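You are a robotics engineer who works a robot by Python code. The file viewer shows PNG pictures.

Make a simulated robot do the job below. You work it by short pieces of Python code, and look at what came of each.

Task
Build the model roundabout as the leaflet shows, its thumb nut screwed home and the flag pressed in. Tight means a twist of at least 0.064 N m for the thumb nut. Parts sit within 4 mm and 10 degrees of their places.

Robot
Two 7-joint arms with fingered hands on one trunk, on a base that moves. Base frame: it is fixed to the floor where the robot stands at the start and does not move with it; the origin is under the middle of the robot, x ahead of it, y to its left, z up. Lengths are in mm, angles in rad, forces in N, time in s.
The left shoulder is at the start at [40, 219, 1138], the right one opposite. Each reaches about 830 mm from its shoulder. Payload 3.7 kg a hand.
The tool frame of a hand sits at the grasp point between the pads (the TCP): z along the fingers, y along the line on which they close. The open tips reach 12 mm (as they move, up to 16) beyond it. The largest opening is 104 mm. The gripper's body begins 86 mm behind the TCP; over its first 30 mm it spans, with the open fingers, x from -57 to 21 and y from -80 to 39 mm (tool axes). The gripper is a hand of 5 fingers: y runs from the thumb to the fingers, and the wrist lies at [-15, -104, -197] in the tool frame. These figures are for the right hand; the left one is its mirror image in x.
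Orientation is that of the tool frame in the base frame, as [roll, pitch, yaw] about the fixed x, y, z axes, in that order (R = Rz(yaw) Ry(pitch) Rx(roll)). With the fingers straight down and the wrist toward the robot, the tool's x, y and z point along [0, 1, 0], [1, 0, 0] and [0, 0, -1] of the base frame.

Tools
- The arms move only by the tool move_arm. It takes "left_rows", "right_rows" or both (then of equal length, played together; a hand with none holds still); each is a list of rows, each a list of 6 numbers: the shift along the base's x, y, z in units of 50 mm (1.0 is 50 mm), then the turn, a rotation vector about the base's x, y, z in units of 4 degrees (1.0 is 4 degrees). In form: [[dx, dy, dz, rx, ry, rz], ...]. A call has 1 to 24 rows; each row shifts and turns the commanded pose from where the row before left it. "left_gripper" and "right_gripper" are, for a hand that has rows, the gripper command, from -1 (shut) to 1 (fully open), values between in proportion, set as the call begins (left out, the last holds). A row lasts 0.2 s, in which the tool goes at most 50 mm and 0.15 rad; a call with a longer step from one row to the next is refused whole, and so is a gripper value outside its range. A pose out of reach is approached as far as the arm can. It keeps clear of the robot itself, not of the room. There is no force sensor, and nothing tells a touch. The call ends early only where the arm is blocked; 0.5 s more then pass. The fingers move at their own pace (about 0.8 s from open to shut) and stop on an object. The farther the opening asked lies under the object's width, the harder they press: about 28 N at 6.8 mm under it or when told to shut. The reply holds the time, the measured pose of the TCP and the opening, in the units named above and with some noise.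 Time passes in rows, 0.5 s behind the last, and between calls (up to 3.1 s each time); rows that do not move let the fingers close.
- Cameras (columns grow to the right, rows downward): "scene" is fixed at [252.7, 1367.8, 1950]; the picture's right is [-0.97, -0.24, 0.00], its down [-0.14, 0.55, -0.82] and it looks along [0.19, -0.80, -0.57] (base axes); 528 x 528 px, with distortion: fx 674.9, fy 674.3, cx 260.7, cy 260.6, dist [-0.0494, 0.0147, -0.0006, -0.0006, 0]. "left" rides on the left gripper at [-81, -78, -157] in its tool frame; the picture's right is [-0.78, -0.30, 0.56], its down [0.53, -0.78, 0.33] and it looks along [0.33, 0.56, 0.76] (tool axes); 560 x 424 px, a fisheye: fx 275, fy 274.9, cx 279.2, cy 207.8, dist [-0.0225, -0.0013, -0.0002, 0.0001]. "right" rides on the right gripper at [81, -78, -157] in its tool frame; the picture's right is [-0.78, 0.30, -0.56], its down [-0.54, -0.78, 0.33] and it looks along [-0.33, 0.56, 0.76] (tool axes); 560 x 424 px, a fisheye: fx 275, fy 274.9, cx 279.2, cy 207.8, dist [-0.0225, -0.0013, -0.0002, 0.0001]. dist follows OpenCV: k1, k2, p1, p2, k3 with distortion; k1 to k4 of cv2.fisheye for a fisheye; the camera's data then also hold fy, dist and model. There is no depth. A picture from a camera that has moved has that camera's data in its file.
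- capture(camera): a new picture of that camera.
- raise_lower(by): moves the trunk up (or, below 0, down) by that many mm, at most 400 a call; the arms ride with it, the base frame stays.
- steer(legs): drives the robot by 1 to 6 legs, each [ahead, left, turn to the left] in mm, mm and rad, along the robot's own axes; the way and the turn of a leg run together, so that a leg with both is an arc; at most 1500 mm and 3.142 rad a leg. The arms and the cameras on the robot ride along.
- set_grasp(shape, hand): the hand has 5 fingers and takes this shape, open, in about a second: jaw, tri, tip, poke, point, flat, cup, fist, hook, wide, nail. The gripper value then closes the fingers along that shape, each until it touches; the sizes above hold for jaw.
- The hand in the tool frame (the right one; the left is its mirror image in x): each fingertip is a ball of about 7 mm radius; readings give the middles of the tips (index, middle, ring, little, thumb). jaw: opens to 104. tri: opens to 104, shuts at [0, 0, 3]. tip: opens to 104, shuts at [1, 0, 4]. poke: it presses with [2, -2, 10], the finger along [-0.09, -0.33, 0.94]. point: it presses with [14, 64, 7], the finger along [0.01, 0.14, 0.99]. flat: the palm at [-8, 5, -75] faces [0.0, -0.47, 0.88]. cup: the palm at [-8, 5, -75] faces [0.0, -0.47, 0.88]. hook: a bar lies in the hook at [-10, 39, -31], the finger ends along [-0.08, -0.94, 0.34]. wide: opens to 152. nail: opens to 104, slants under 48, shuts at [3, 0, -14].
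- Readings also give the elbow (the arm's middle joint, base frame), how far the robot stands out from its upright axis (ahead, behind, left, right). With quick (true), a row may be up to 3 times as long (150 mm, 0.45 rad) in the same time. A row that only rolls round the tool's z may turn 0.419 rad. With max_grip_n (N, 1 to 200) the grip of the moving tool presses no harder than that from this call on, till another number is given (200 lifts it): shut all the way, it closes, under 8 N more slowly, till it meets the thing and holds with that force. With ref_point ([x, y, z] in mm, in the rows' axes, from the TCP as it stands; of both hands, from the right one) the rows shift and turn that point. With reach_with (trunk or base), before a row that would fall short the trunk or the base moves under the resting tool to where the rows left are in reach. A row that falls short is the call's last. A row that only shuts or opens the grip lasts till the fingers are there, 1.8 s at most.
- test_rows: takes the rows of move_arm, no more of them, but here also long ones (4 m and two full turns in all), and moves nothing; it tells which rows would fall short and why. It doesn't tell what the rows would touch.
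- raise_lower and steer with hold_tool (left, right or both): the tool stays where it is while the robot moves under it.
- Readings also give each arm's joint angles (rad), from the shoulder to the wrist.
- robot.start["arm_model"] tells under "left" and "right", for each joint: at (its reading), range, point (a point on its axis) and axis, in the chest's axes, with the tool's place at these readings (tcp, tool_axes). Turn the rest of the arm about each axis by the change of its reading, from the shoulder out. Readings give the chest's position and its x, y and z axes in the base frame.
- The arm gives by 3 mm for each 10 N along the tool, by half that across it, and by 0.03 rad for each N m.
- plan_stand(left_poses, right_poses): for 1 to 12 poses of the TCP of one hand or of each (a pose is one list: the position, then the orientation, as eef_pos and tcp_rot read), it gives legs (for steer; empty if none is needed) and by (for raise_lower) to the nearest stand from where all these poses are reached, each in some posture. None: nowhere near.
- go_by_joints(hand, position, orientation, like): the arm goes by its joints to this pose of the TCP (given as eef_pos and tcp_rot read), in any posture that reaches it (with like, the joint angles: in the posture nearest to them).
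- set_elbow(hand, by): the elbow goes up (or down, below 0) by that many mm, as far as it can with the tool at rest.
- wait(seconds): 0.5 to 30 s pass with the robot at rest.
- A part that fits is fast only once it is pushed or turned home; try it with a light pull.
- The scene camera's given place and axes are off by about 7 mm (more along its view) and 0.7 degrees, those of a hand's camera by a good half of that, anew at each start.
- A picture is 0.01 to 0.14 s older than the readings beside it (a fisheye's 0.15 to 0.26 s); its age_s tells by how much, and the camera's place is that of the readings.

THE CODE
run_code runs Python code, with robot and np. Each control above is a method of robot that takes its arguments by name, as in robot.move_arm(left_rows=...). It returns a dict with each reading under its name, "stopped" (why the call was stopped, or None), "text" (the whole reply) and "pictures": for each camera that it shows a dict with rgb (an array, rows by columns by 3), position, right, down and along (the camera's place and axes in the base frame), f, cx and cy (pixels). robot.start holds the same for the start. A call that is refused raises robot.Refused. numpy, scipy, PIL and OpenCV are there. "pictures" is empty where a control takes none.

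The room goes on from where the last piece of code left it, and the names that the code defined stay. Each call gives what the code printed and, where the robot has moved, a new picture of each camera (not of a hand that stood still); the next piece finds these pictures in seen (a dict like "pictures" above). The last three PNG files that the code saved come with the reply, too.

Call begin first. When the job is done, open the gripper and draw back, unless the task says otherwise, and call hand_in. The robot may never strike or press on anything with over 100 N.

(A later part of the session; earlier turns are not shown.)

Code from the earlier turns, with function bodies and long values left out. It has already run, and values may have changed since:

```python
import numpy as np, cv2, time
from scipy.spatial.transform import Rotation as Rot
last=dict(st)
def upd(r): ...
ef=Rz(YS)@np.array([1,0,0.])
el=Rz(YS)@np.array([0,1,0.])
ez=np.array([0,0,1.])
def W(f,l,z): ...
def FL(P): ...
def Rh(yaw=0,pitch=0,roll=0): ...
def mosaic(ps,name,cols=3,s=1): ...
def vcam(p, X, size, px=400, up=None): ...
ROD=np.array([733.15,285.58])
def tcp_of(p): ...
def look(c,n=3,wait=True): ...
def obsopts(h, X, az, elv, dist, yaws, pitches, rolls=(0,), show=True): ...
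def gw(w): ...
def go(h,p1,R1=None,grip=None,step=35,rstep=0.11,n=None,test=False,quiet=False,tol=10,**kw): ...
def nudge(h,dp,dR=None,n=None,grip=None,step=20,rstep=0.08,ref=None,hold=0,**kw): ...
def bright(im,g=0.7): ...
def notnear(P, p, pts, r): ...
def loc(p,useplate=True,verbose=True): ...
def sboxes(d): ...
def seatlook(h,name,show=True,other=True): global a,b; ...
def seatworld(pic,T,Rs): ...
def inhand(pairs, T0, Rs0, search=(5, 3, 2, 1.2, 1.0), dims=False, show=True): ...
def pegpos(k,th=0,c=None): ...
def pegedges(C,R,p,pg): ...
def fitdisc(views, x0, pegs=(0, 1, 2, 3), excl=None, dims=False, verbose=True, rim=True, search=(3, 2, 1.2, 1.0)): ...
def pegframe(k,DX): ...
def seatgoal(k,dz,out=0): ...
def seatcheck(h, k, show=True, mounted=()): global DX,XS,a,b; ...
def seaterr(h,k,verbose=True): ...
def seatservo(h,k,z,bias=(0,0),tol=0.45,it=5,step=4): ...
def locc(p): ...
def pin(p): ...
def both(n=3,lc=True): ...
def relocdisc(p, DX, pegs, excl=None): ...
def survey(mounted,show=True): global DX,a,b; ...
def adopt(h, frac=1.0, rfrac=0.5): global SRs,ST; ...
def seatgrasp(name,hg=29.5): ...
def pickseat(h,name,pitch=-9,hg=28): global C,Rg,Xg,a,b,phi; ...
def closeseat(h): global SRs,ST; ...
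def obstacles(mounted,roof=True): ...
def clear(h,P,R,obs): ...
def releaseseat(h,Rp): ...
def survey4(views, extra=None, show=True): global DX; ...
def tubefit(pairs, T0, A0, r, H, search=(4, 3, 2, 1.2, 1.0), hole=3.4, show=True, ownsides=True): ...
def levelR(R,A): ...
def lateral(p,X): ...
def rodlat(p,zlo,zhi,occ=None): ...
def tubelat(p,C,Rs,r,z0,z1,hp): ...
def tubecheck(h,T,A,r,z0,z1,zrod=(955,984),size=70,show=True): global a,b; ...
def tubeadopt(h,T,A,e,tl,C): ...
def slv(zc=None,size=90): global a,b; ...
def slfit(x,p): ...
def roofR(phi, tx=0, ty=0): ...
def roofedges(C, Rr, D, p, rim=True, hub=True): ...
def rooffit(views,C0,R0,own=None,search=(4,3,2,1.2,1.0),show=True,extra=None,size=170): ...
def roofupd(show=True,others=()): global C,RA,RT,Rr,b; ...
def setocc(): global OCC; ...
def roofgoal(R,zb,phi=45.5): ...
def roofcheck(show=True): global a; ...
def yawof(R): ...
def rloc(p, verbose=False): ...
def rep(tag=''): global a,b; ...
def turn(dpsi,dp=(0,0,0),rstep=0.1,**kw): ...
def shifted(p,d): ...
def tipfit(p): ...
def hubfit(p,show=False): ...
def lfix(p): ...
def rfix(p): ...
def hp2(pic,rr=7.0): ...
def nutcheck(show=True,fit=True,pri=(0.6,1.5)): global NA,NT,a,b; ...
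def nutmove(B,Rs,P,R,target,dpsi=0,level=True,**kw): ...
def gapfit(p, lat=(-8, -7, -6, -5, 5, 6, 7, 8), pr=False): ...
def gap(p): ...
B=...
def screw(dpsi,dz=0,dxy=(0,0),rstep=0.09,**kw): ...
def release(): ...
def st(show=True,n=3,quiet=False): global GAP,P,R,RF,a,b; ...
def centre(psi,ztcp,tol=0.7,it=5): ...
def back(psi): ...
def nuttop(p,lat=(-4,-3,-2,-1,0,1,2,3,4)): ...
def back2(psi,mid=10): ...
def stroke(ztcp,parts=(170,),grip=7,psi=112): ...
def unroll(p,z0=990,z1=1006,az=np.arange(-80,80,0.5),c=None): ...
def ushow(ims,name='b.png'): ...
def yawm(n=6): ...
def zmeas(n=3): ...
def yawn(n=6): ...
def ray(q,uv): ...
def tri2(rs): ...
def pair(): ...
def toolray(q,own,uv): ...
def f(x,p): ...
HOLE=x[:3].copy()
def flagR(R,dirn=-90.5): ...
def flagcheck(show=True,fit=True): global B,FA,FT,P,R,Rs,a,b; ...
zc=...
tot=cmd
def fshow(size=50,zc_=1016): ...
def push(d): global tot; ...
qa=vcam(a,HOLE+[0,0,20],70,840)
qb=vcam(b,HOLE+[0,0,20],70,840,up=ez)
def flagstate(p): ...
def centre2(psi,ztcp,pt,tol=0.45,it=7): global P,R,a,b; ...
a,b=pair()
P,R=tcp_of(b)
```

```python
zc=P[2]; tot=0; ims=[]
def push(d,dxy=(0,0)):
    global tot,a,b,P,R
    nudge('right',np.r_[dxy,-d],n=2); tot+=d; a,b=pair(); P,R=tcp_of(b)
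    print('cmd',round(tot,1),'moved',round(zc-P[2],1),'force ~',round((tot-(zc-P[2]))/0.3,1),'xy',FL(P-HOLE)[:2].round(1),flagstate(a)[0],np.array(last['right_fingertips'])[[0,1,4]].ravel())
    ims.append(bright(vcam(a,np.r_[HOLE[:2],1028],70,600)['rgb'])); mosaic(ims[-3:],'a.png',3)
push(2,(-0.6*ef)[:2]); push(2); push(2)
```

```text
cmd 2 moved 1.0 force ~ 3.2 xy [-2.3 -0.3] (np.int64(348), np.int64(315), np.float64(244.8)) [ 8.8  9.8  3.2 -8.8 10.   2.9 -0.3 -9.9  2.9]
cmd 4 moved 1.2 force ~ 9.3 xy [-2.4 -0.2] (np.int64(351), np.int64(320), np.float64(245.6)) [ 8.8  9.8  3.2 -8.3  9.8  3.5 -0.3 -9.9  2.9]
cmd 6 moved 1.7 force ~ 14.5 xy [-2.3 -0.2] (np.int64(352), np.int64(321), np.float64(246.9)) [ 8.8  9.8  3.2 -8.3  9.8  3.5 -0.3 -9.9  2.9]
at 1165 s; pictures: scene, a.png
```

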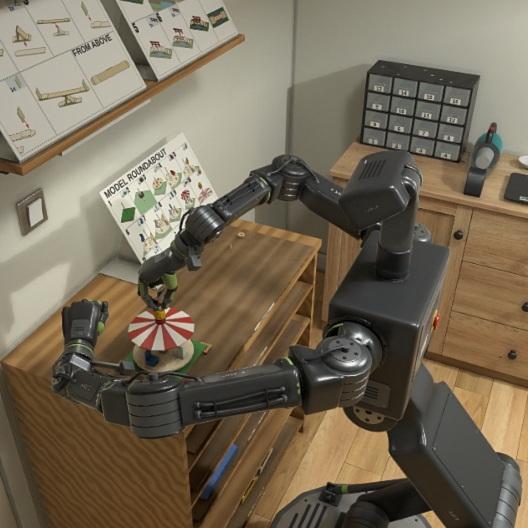

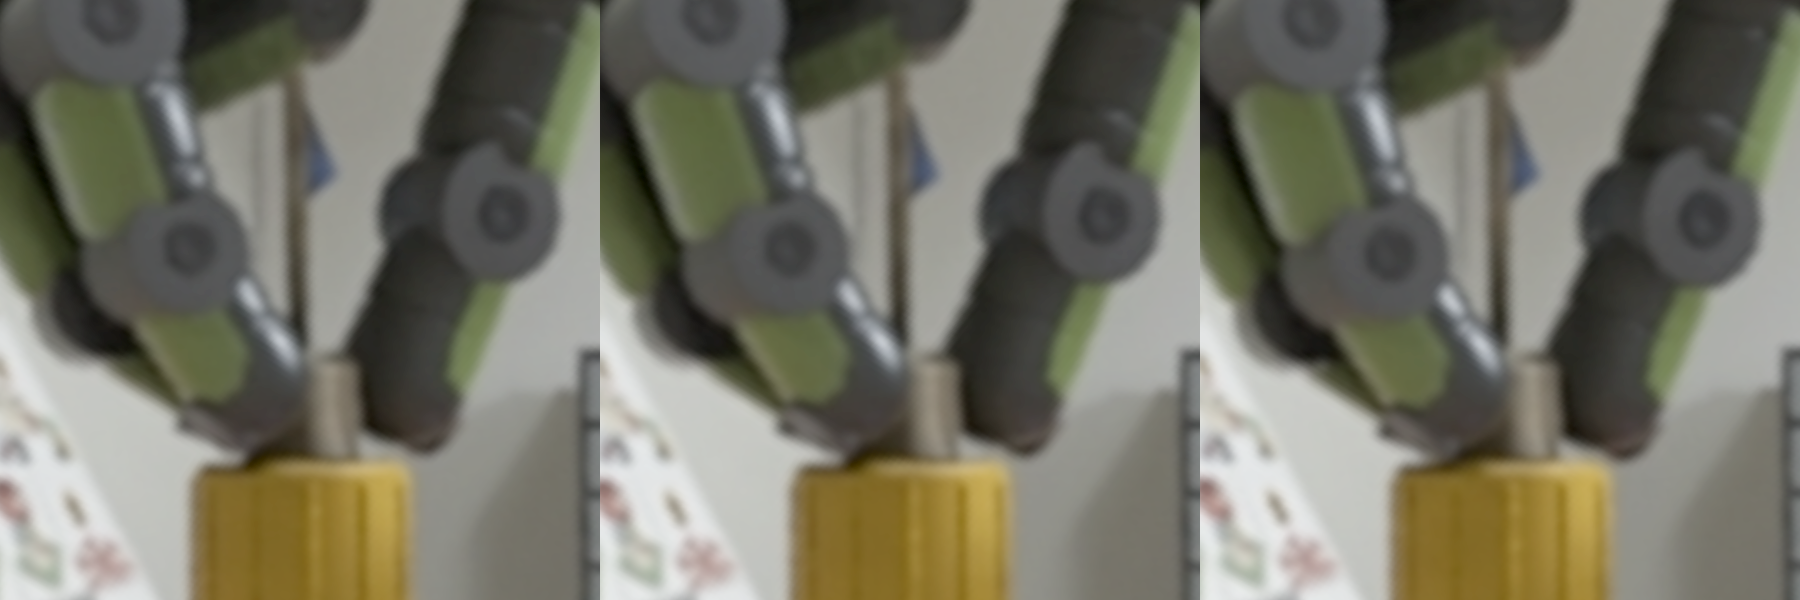

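```python
push(-3.5); push(-2); push(-1.5)
```

```text
cmd 2.5 moved 1.0 force ~ 4.8 xy [-2.5 -0.5] (np.int64(353), np.int64(322), np.float64(247.4)) [ 8.8  9.8  3.2 -8.3  9.8  3.5 -0.3 -9.9  2.9]
cmd 0.5 moved 0.9 force ~ -1.4 xy [-2.5 -0.7] (np.int64(350), np.int64(319), np.float64(251.2)) [ 9.5 11.8  3.3 -8.7 10.2  3.9 -0.3 -9.9  2.9]
cmd -1.0 moved 0.8 force ~ -6.0 xy [-2.4 -0.6] (np.int64(347), np.int64(315), np.float64(248.8)) [ 9.5 11.8  3.3 -8.7 10.2  3.9 -0.3 -9.9  2.9]
at 1168 s; pictures: scene, a.png
```

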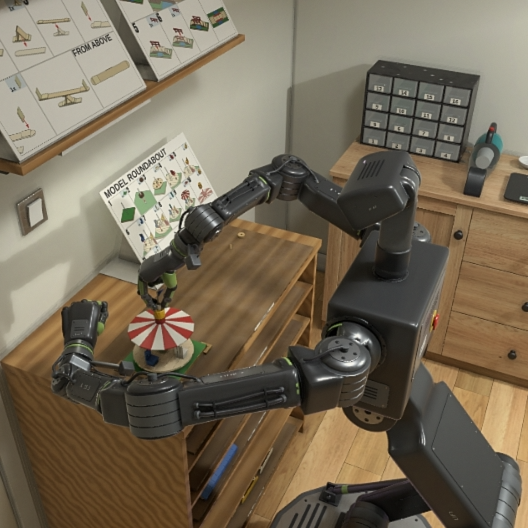

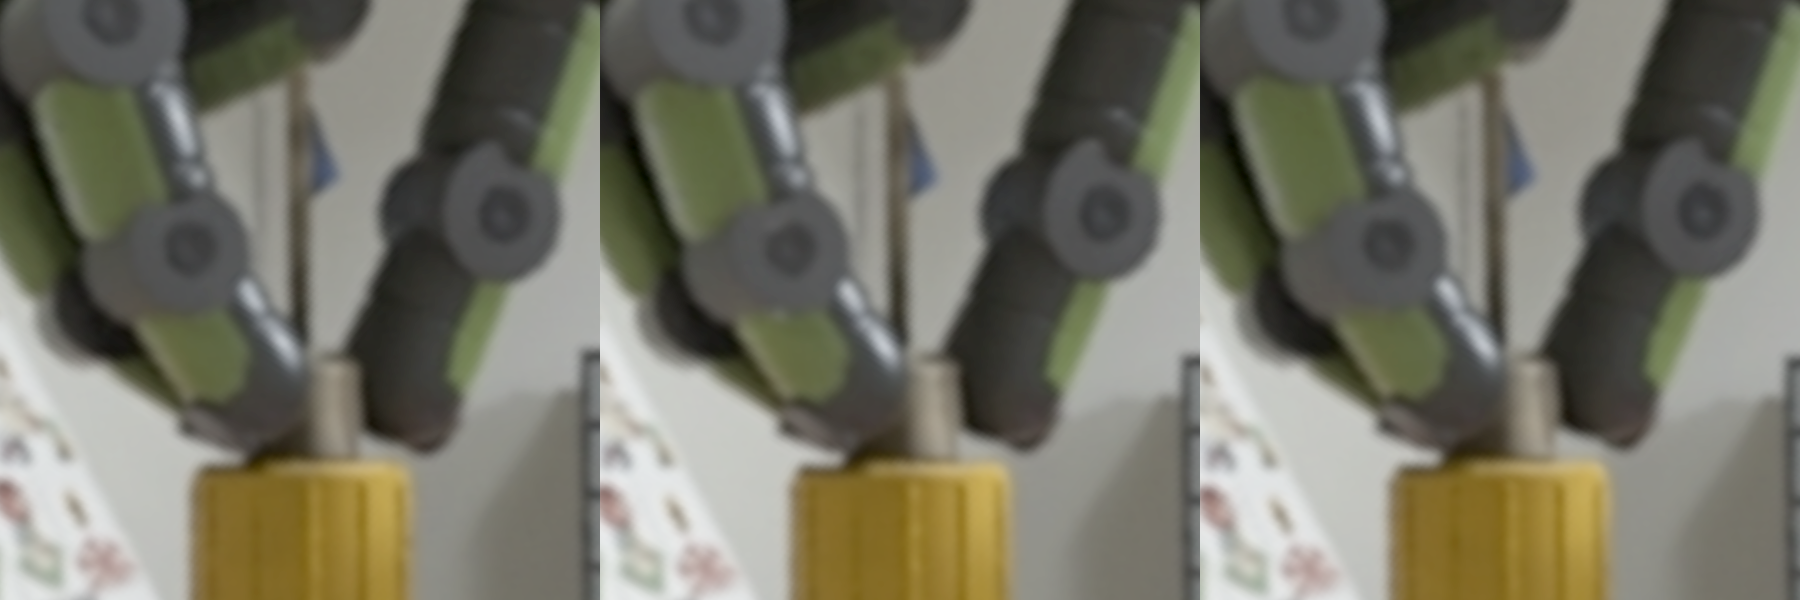

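```python
push(2.2)
nudge('right',[0,0,0],n=3,grip=gw(34))
nudge('right',30*ez,step=6); nudge('right',45*ez,step=12)
a,b=pair(); print(flagstate(a)[0], rloc(loc(look('right'))))
qa=vcam(a,HOLE+[0,0,12],90,900); qb=vcam(b,HOLE+[0,0,10],190,900,up=ez)
mosaic([bright(qa['rgb']),bright(qb['rgb'])],'a.png',2)
```

```text
cmd 1.2 moved 1.1 force ~ 0.4 xy [-2.5 -0.7] (np.int64(350), np.int64(318), np.float64(248.4)) [ 9.5 11.8  3.3 -8.7 10.2  3.9 -0.3 -9.9  2.9]
  loc right lm 9 edge 33 d [ 0.28  0.05 -0.2 ] [ 0.   -0.01  0.02] -0.37 mad 0.06
(np.int64(357), np.int64(321), np.float64(240.1)) (array([ 0.39, -0.37, -0.11]), array([0.15, 0.07]), np.float64(48.32858288500481))
at 1175 s; pictures: scene, right, a.png
```

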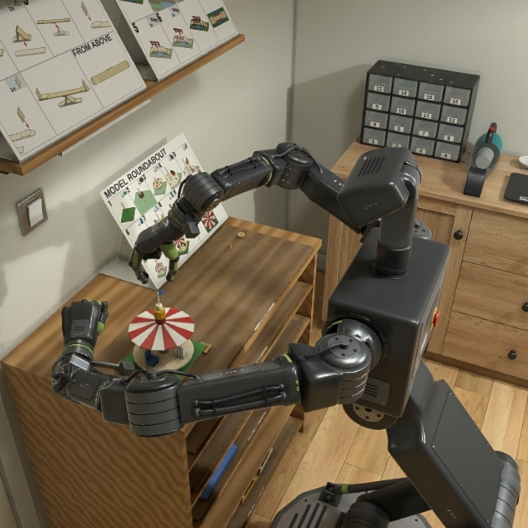

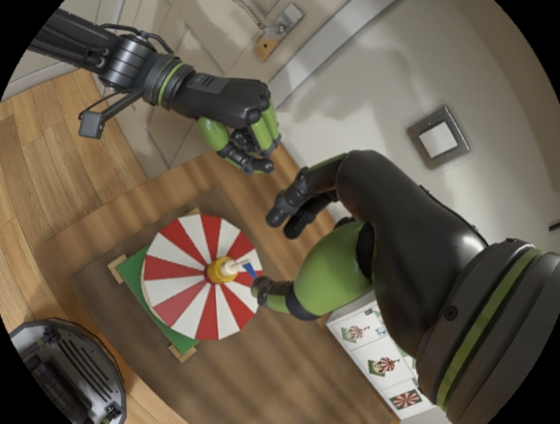

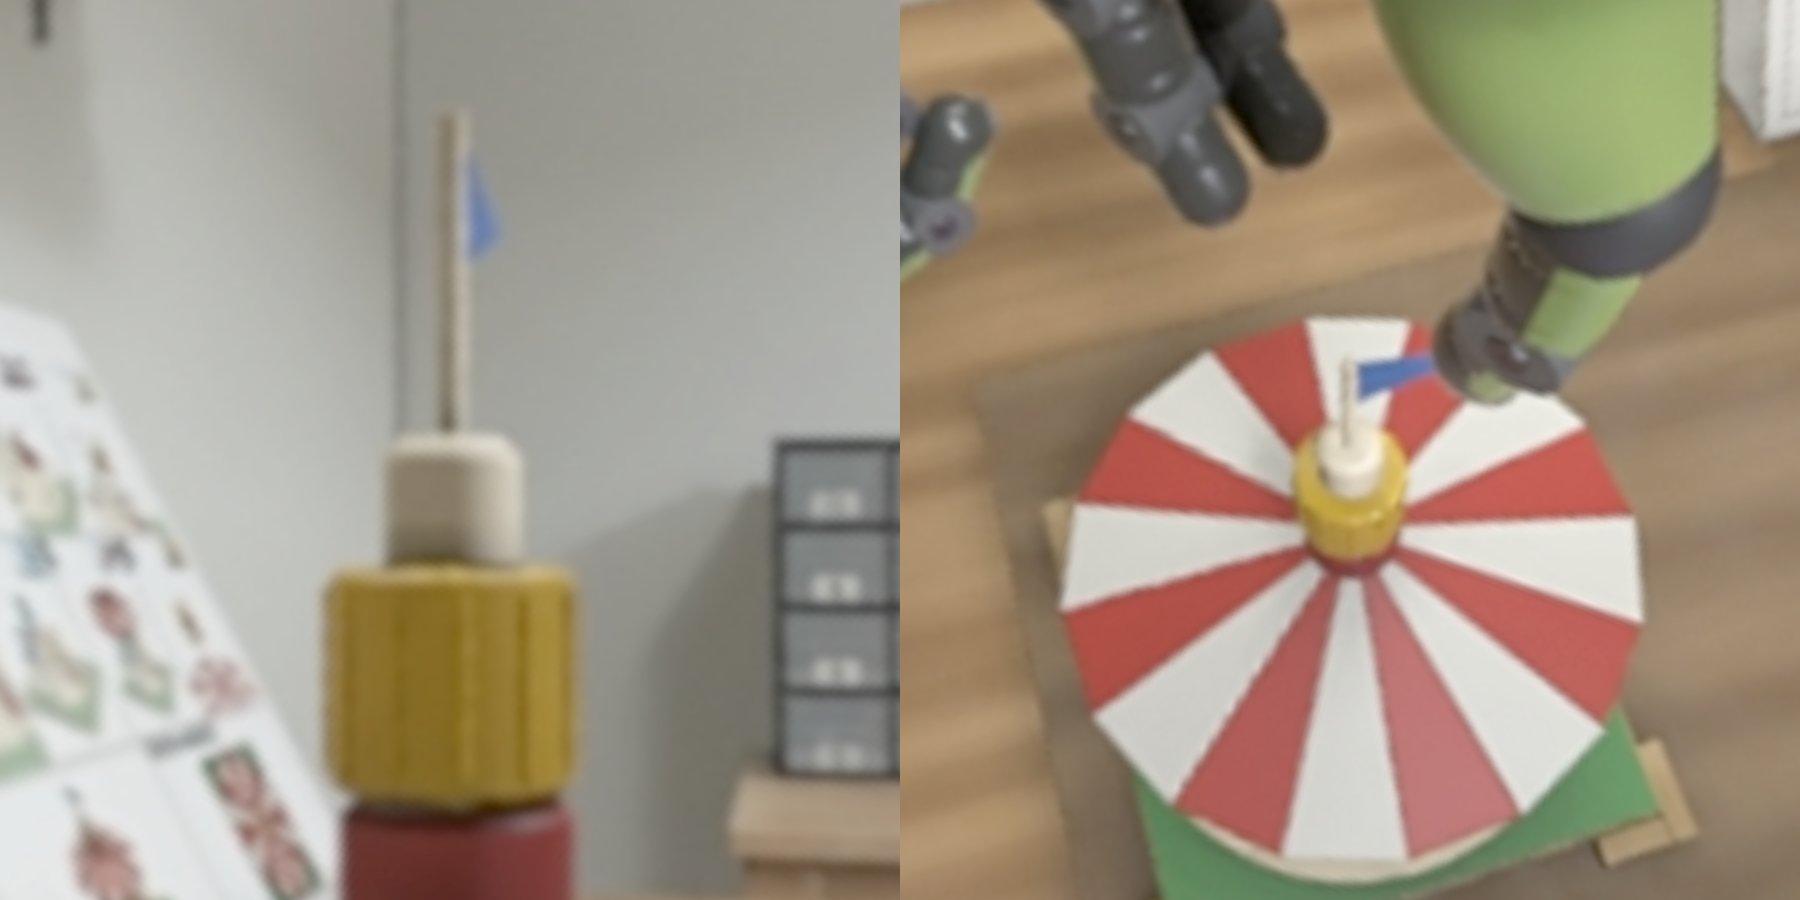

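```python
X=np.r_[ROD,905]
ol=obsopts('left',X,105,14,225,[-70,-62],[-72,-64],(0,))
orr=obsopts('right',X,215,22,240,range(-10,80,15),(-70,-60,-50,-40),(0,))
```

```text
(-70, -72, 0) tcp [746. 496. 985.] px [458. 275.] free 93 zmin 905.0 dxy 85.0 jm 0.86 elbow [ 426.  778. 1065.]
(-70, -64, 0) tcp [747. 494. 961.] px [439. 241.] free 116 zmin 914.0 dxy 82.0 jm 0.83 elbow [ 426.  780. 1072.]
(-62, -72, 0) tcp [764. 516. 985.] px [490. 254.] free 67 zmin 905.0 dxy 111.0 jm 0.87 elbow [ 415.  789. 1067.]
(-62, -64, 0) tcp [764. 514. 961.] px [471. 221.] free 86 zmin 914.0 dxy 108.0 jm 0.84 elbow [ 415.  791. 1073.]
(5, -40, 0) tcp [650. 225. 924.] px [ 66. 120.] free 53 zmin 899.0 dxy 164.0 jm 0.2 elbow [ 400.  -98. 1019.]
(20, -60, 0) tcp [676. 276. 983.] px [ 73. 231.] free 70 zmin 944.0 dxy 114.0 jm 0.3 elbow [ 399.  -98. 1018.]
(20, -50, 0) tcp [671. 274. 953.] px [ 97. 190.] free 94 zmin 920.0 dxy 114.0 jm 0.29 elbow [ 399.  -99. 1017.]
(20, -40, 0) tcp [662. 271. 924.] px [123. 148.] free 116 zmin 899.0 dxy 114.0 jm 0.28 elbow [ 402.  -99. 1023.]
(35, -70, 0) tcp [ 673.  325. 1013.] px [110. 310.] free 85 zmin 941.0 dxy 69.0 jm 0.42 elbow [ 402.  -89. 1007.]
(35, -60, 0) tcp [673. 326. 983.] px [131. 267.] free 122 zmin 944.0 dxy 65.0 jm 0.4 elbow [375. -79. 960.]
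(35, -50, 0) tcp [669. 323. 953.] px [154. 224.] free 92 zmin 920.0 dxy 63.0 jm 0.38 elbow [371. -74. 952.]
(35, -40, 0) tcp [661. 317. 924.] px [180. 182.] free 83 zmin 899.0 dxy 65.0 jm 0.38 elbow [396. -88. 997.]
(50, -70, 0) tcp [ 657.  373. 1013.] px [171. 345.] free 75 zmin 941.0 dxy 38.0 jm 0.52 elbow [343. -13. 887.]
(50, -60, 0) tcp [658. 374. 983.] px [189. 303.] free 83 zmin 944.0 dxy 30.0 jm 0.5 elbow [357. -31. 905.]
(50, -50, 0) tcp [655. 370. 953.] px [210. 262.] free 45 zmin 920.0 dxy 28.0 jm 0.49 elbow [379. -54. 940.]
(65, -60, 0) tcp [631. 416. 983.] px [248. 340.] free 57 zmin 944.0 dxy 17.0 jm 0.6 elbow [410. -50. 968.]
at 1175 s; pictures: none, as the robot has not moved
```

```python
_,_,_,Pr,Rr_=obsopts('right',X,215,22,240,[15],[-52],(0,))[0]
_,_,_,Pl,Rl=obsopts('left',X,105,14,225,[-62],[-68],(0,))[0]
go('right',np.r_[Pr[:2],1100],step=25)
go('right',Pr,Rr_,step=20,rstep=0.09)
go('left',Pl,Rl,step=15,rstep=0.06)
a=loc(look('left',5)); b=loc(look('right',5))
def exroof(P_,p):
    o=p['position']; t=(953.5-o[2])/(P_[:,2]-o[2]+1e-9); Q=o+(P_-o)*t[:,None]
    return ((t>0)&(t<1)&(np.linalg.norm(Q[:,:2]-ROD,axis=1)<77))|~notnear(P_,p,[np.r_[ROD,z] for z in range(890,953,3)],9.5)|~notnear(P_,p,[np.r_[ROD,z] for z in range(890,905,3)],13)
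survey4([a,b],extra=exroof)
mosaic([bright(vcam(p,np.r_[ROD,950],240,900)['rgb']) for p in (a,b)],'b.png',2)
```

```text
(15, -52, 0) tcp [670. 258. 959.] px [ 73. 187.] free 71 zmin 925.0 dxy 130.0 jm 0.26 elbow [ 399.  -99. 1020.]
(-62, -68, 0) tcp [764. 515. 973.] px [480. 237.] free 76 zmin 909.0 dxy 109.0 jm 0.85 elbow [ 415.  790. 1070.]
right at [ 671.1  259.2 1098. ] err [ 1.1  1.  -2. ] rot err [0.1 0.  0.1] w 37.2
right at [669.3 255.5 961.6] err [-1.4 -2.3  3.1] rot err [ 0.  -0.  -0.1] w 37.2
left at [762.5 514.2 972.3] err [-1.7 -0.4 -1.1] rot err [0.1 0.3 0.4] w 0.0
  loc left lm 0 edge 19 d [-0.5  -0.35  0.02] [-0.    0.02 -0.  ] -0.39 mad 0.11
  loc right lm 4 edge 38 d [-0.7   0.2  -0.01] [-0.    0.01 -0.03] -0.37 mad 0.03
 seat 0 vs ideal (fwd,in,up) [-0.45 -0.59  0.91] yaw 0.6
 seat 1 vs ideal (fwd,in,up) [0.56 0.27 0.29] yaw -3.4
 seat 2 vs ideal (fwd,in,up) [ 0.33 -0.24  0.21] yaw 0.2
 seat 3 vs ideal (fwd,in,up) [ 0.41 -1.07  0.48] yaw 1.9
theta 0.74
at 1182 s; pictures: scene, right, left, a.png, b.png
```

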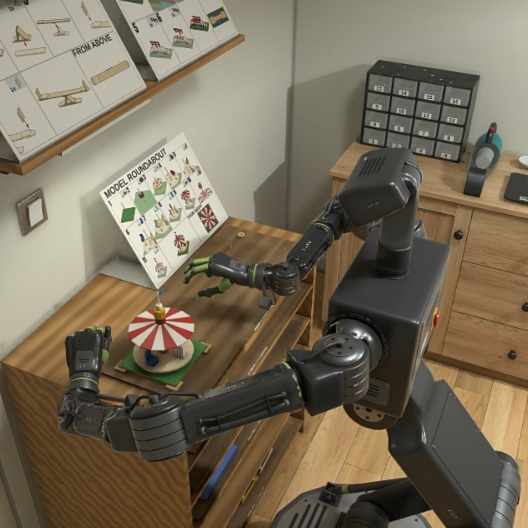

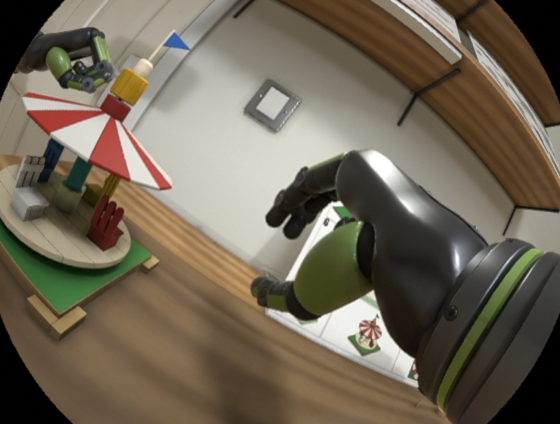

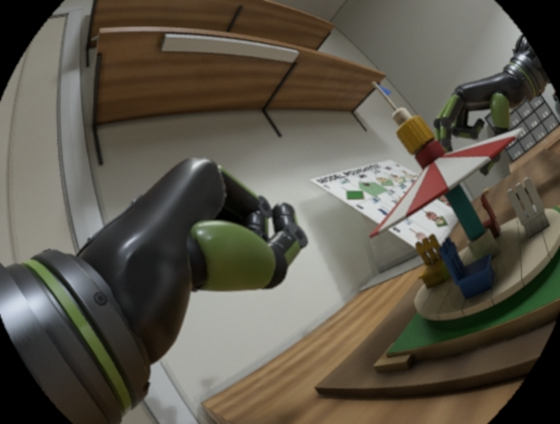

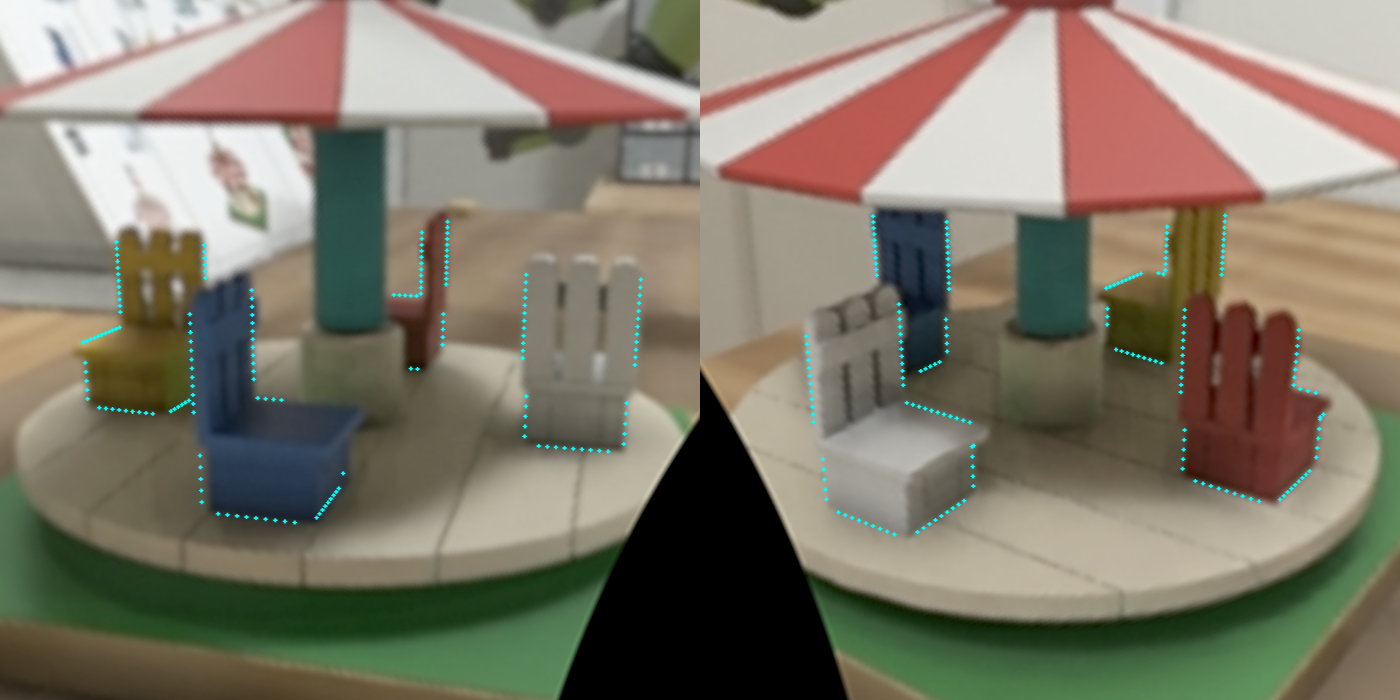

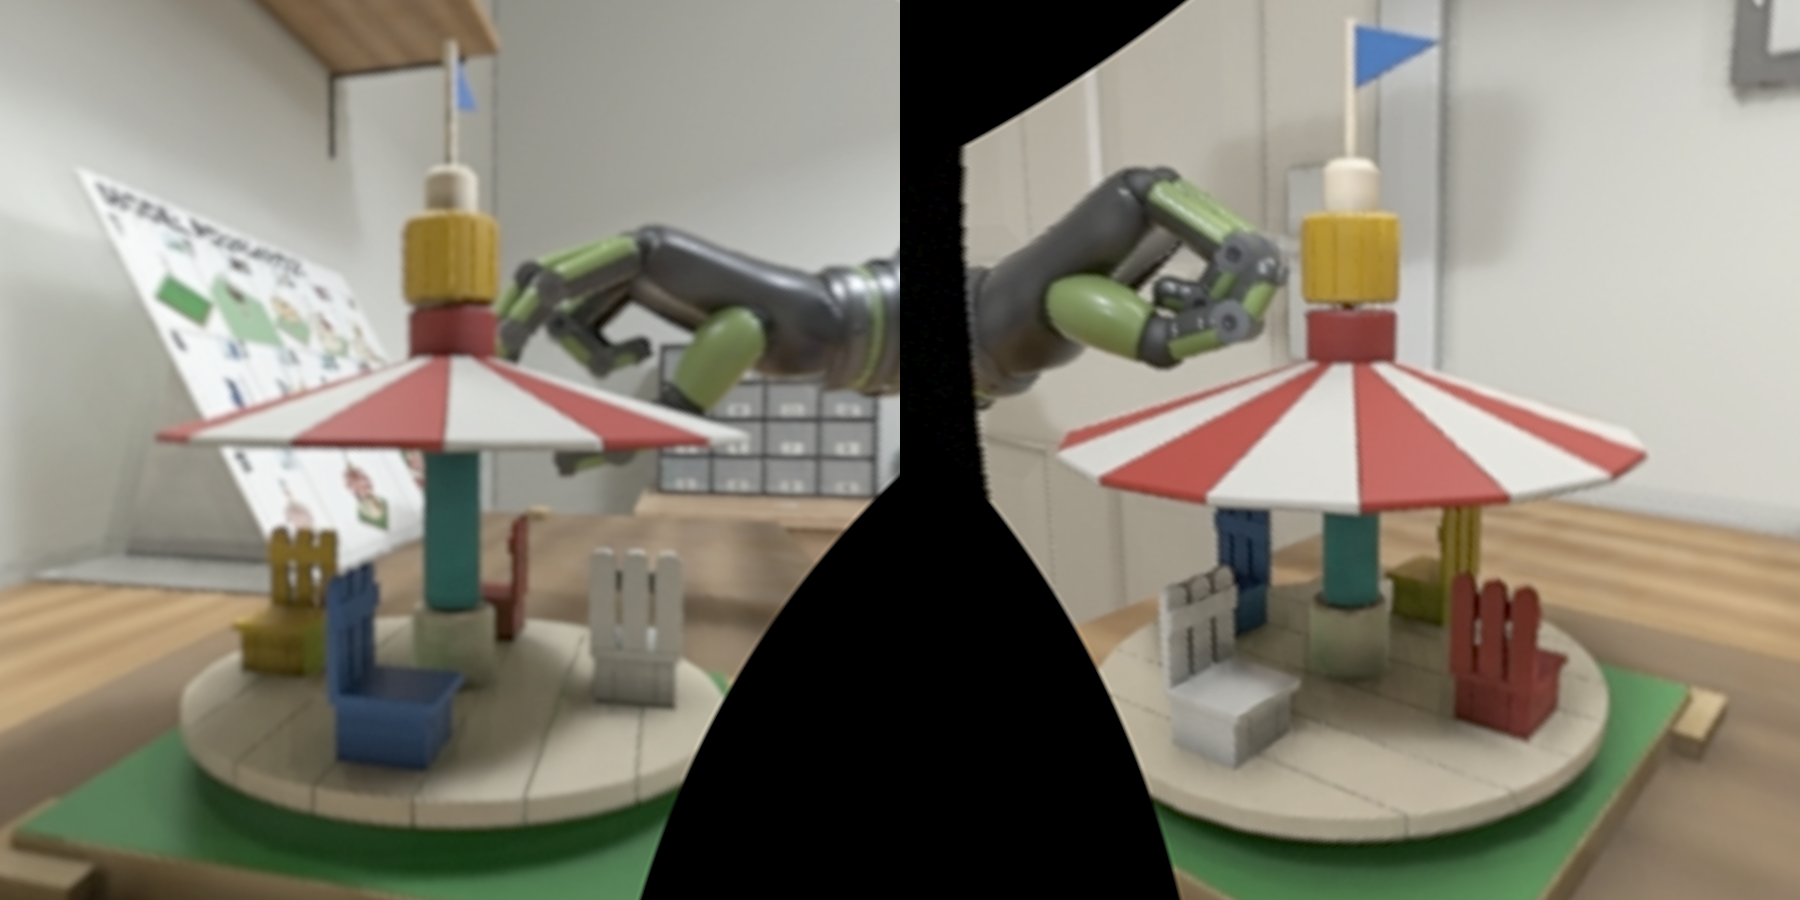

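```python
go('left',W(762,560,1100),step=20)
go('left',W(600,640,1120),Rh(-30,-30),step=25,rstep=0.09)
go('right',W(640,190,1080),Rh(15,-30),step=25,rstep=0.09)
go('right',W(560,110,1110),step=25)
upd(robot.set_grasp(shape='jaw',hand='left')); upd(robot.set_grasp(shape='jaw',hand='right'))
upd(robot.move_arm(left_rows=[[0]*6]*3,right_rows=[[0]*6]*3,left_gripper=1,right_gripper=1))
upd(robot.wait(seconds=3))
a=loc(look('left',4)); b=loc(look('right',4))
print(last['left_grip_width'],last['right_grip_width'])
mosaic([bright(vcam(p,np.r_[ROD,950],280,800)['rgb']) for p in (a,b)],'a.png',2)
```

```text
left at [ 764.1  560.5 1102. ] err [2.2 0.1 2. ] rot err [ 0.1  0.  -0. ] w 0.0
left at [ 597.2  639.8 1120.1] err [-2.8  0.3  0.1] rot err [-0.4 -0.2  0.1] w 0.0
right at [ 638.5  191.4 1078.3] err [-1.2  1.6 -1.7] rot err [0.2 0.  0.1] w 37.2
right hand would fall short: row 4, 5 (row 4: joint 4 at its end (1 is at the shoulder); short by 23.0 mm and 0.0 rad; the last pose is in reach with the trunk moved by -50.0 mm; with reach_with the robot looks for a place from which the rows are in reach)
right fingertips at the last pose, as now bent (base frame): [[594.0, 11.0, 1120.0], [596.0, -6.0, 1120.0], [540.0, -27.0, 1155.0], [535.0, -38.0, 1160.0], [550.0, -1.0, 1095.0]]
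Traceback (most recent call last):
  File "code200", line 4, in <module>
    go('right',W(560,110,1110),step=25)
    ~~^^^^^^^^^^^^^^^^^^^^^^^^^^^^^^^^^
  File "code29", line 11, in go
    if 'every row is in reach' not in rr['text']: print(rr['text']); raise Short('not in reach')
                                                                     ^^^^^^^^^^^^^^^^^^^^^^^^^^^
Short: not in reach
at 1191 s; pictures: scene, right, left
```

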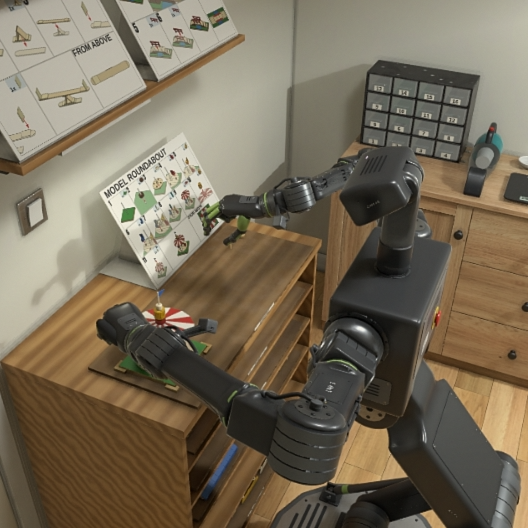

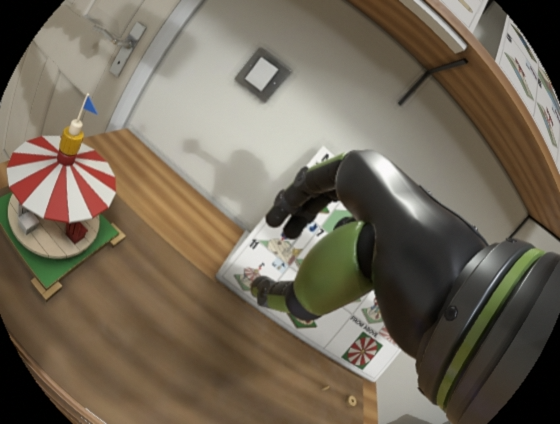

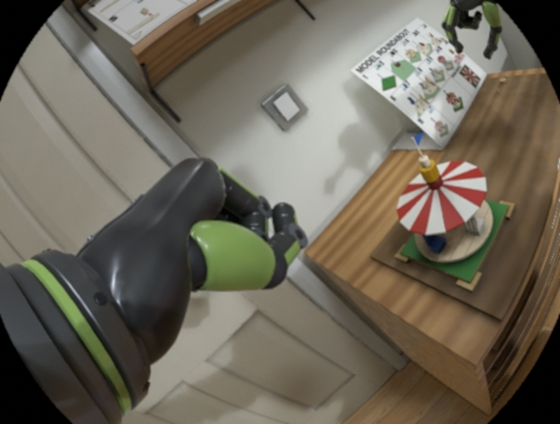

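```python
upd(robot.set_grasp(shape='jaw',hand='left')); upd(robot.set_grasp(shape='jaw',hand='right'))
upd(robot.move_arm(left_rows=[[0]*6]*3,right_rows=[[0]*6]*3,left_gripper=1,right_gripper=1))
upd(robot.wait(seconds=4))
a=loc(look('left',4)); b=loc(look('right',4))
print(last['left_grip_width'],last['right_grip_width'],rloc(b))
mosaic([bright(vcam(p,np.r_[ROD,950],280,800)['rgb']) for p in (a,b)],'a.png',2)
```

```text
loc left lm 2 edge 0 d [-0.23 -0.34 -0.08] [-0.    0.01 -0.01] -0.36 mad 0.12
  loc right lm 4 edge 44 d [-0.88  0.05 -0.48] [-0.01  0.04  0.  ] -0.4 mad 0.04
103.5 101.3 (array([0.56, 0.02, 0.66]), array([0.03, 0.04]), np.float64(48.21824457052214))
at 1200 s; pictures: scene, right, left, a.png
```

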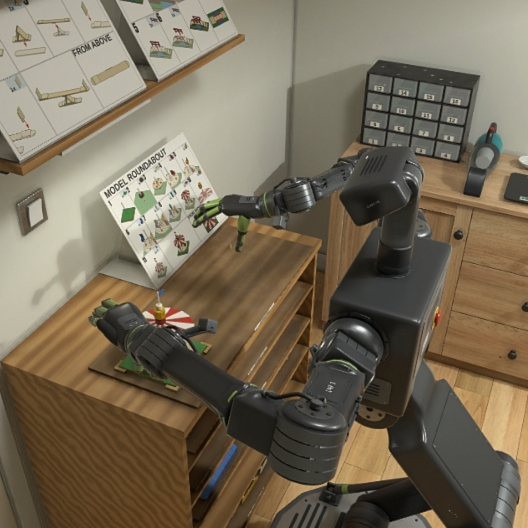

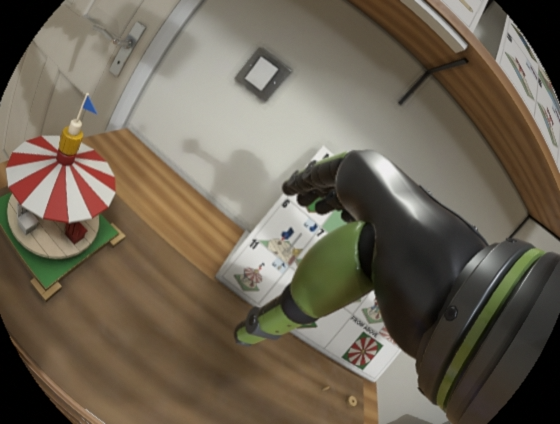

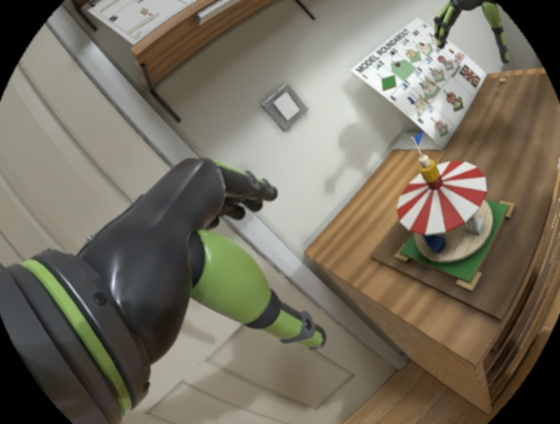

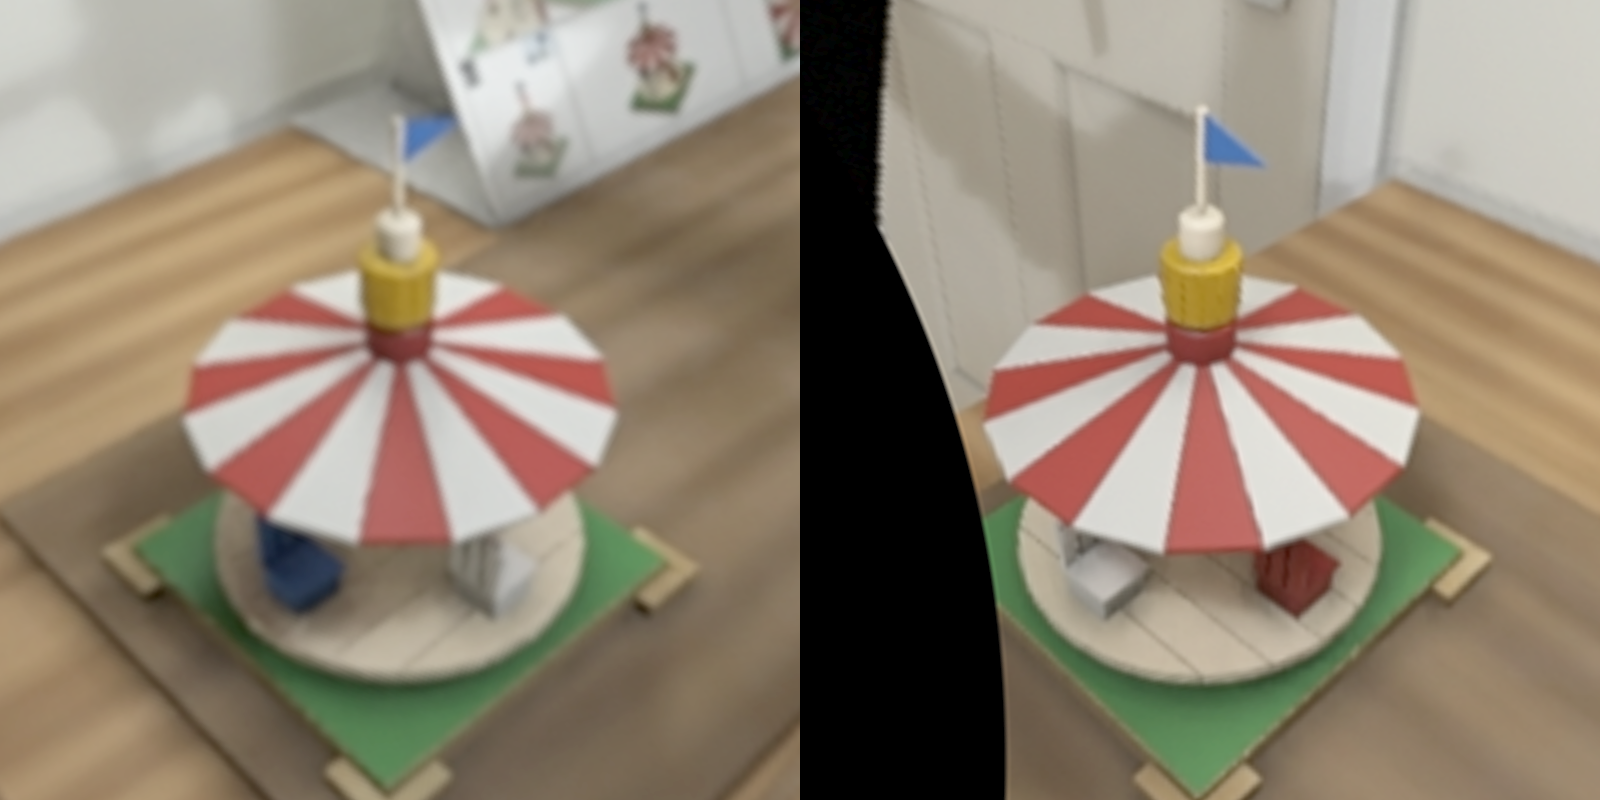

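Request:
hand_in()

```text
Handed in.
```

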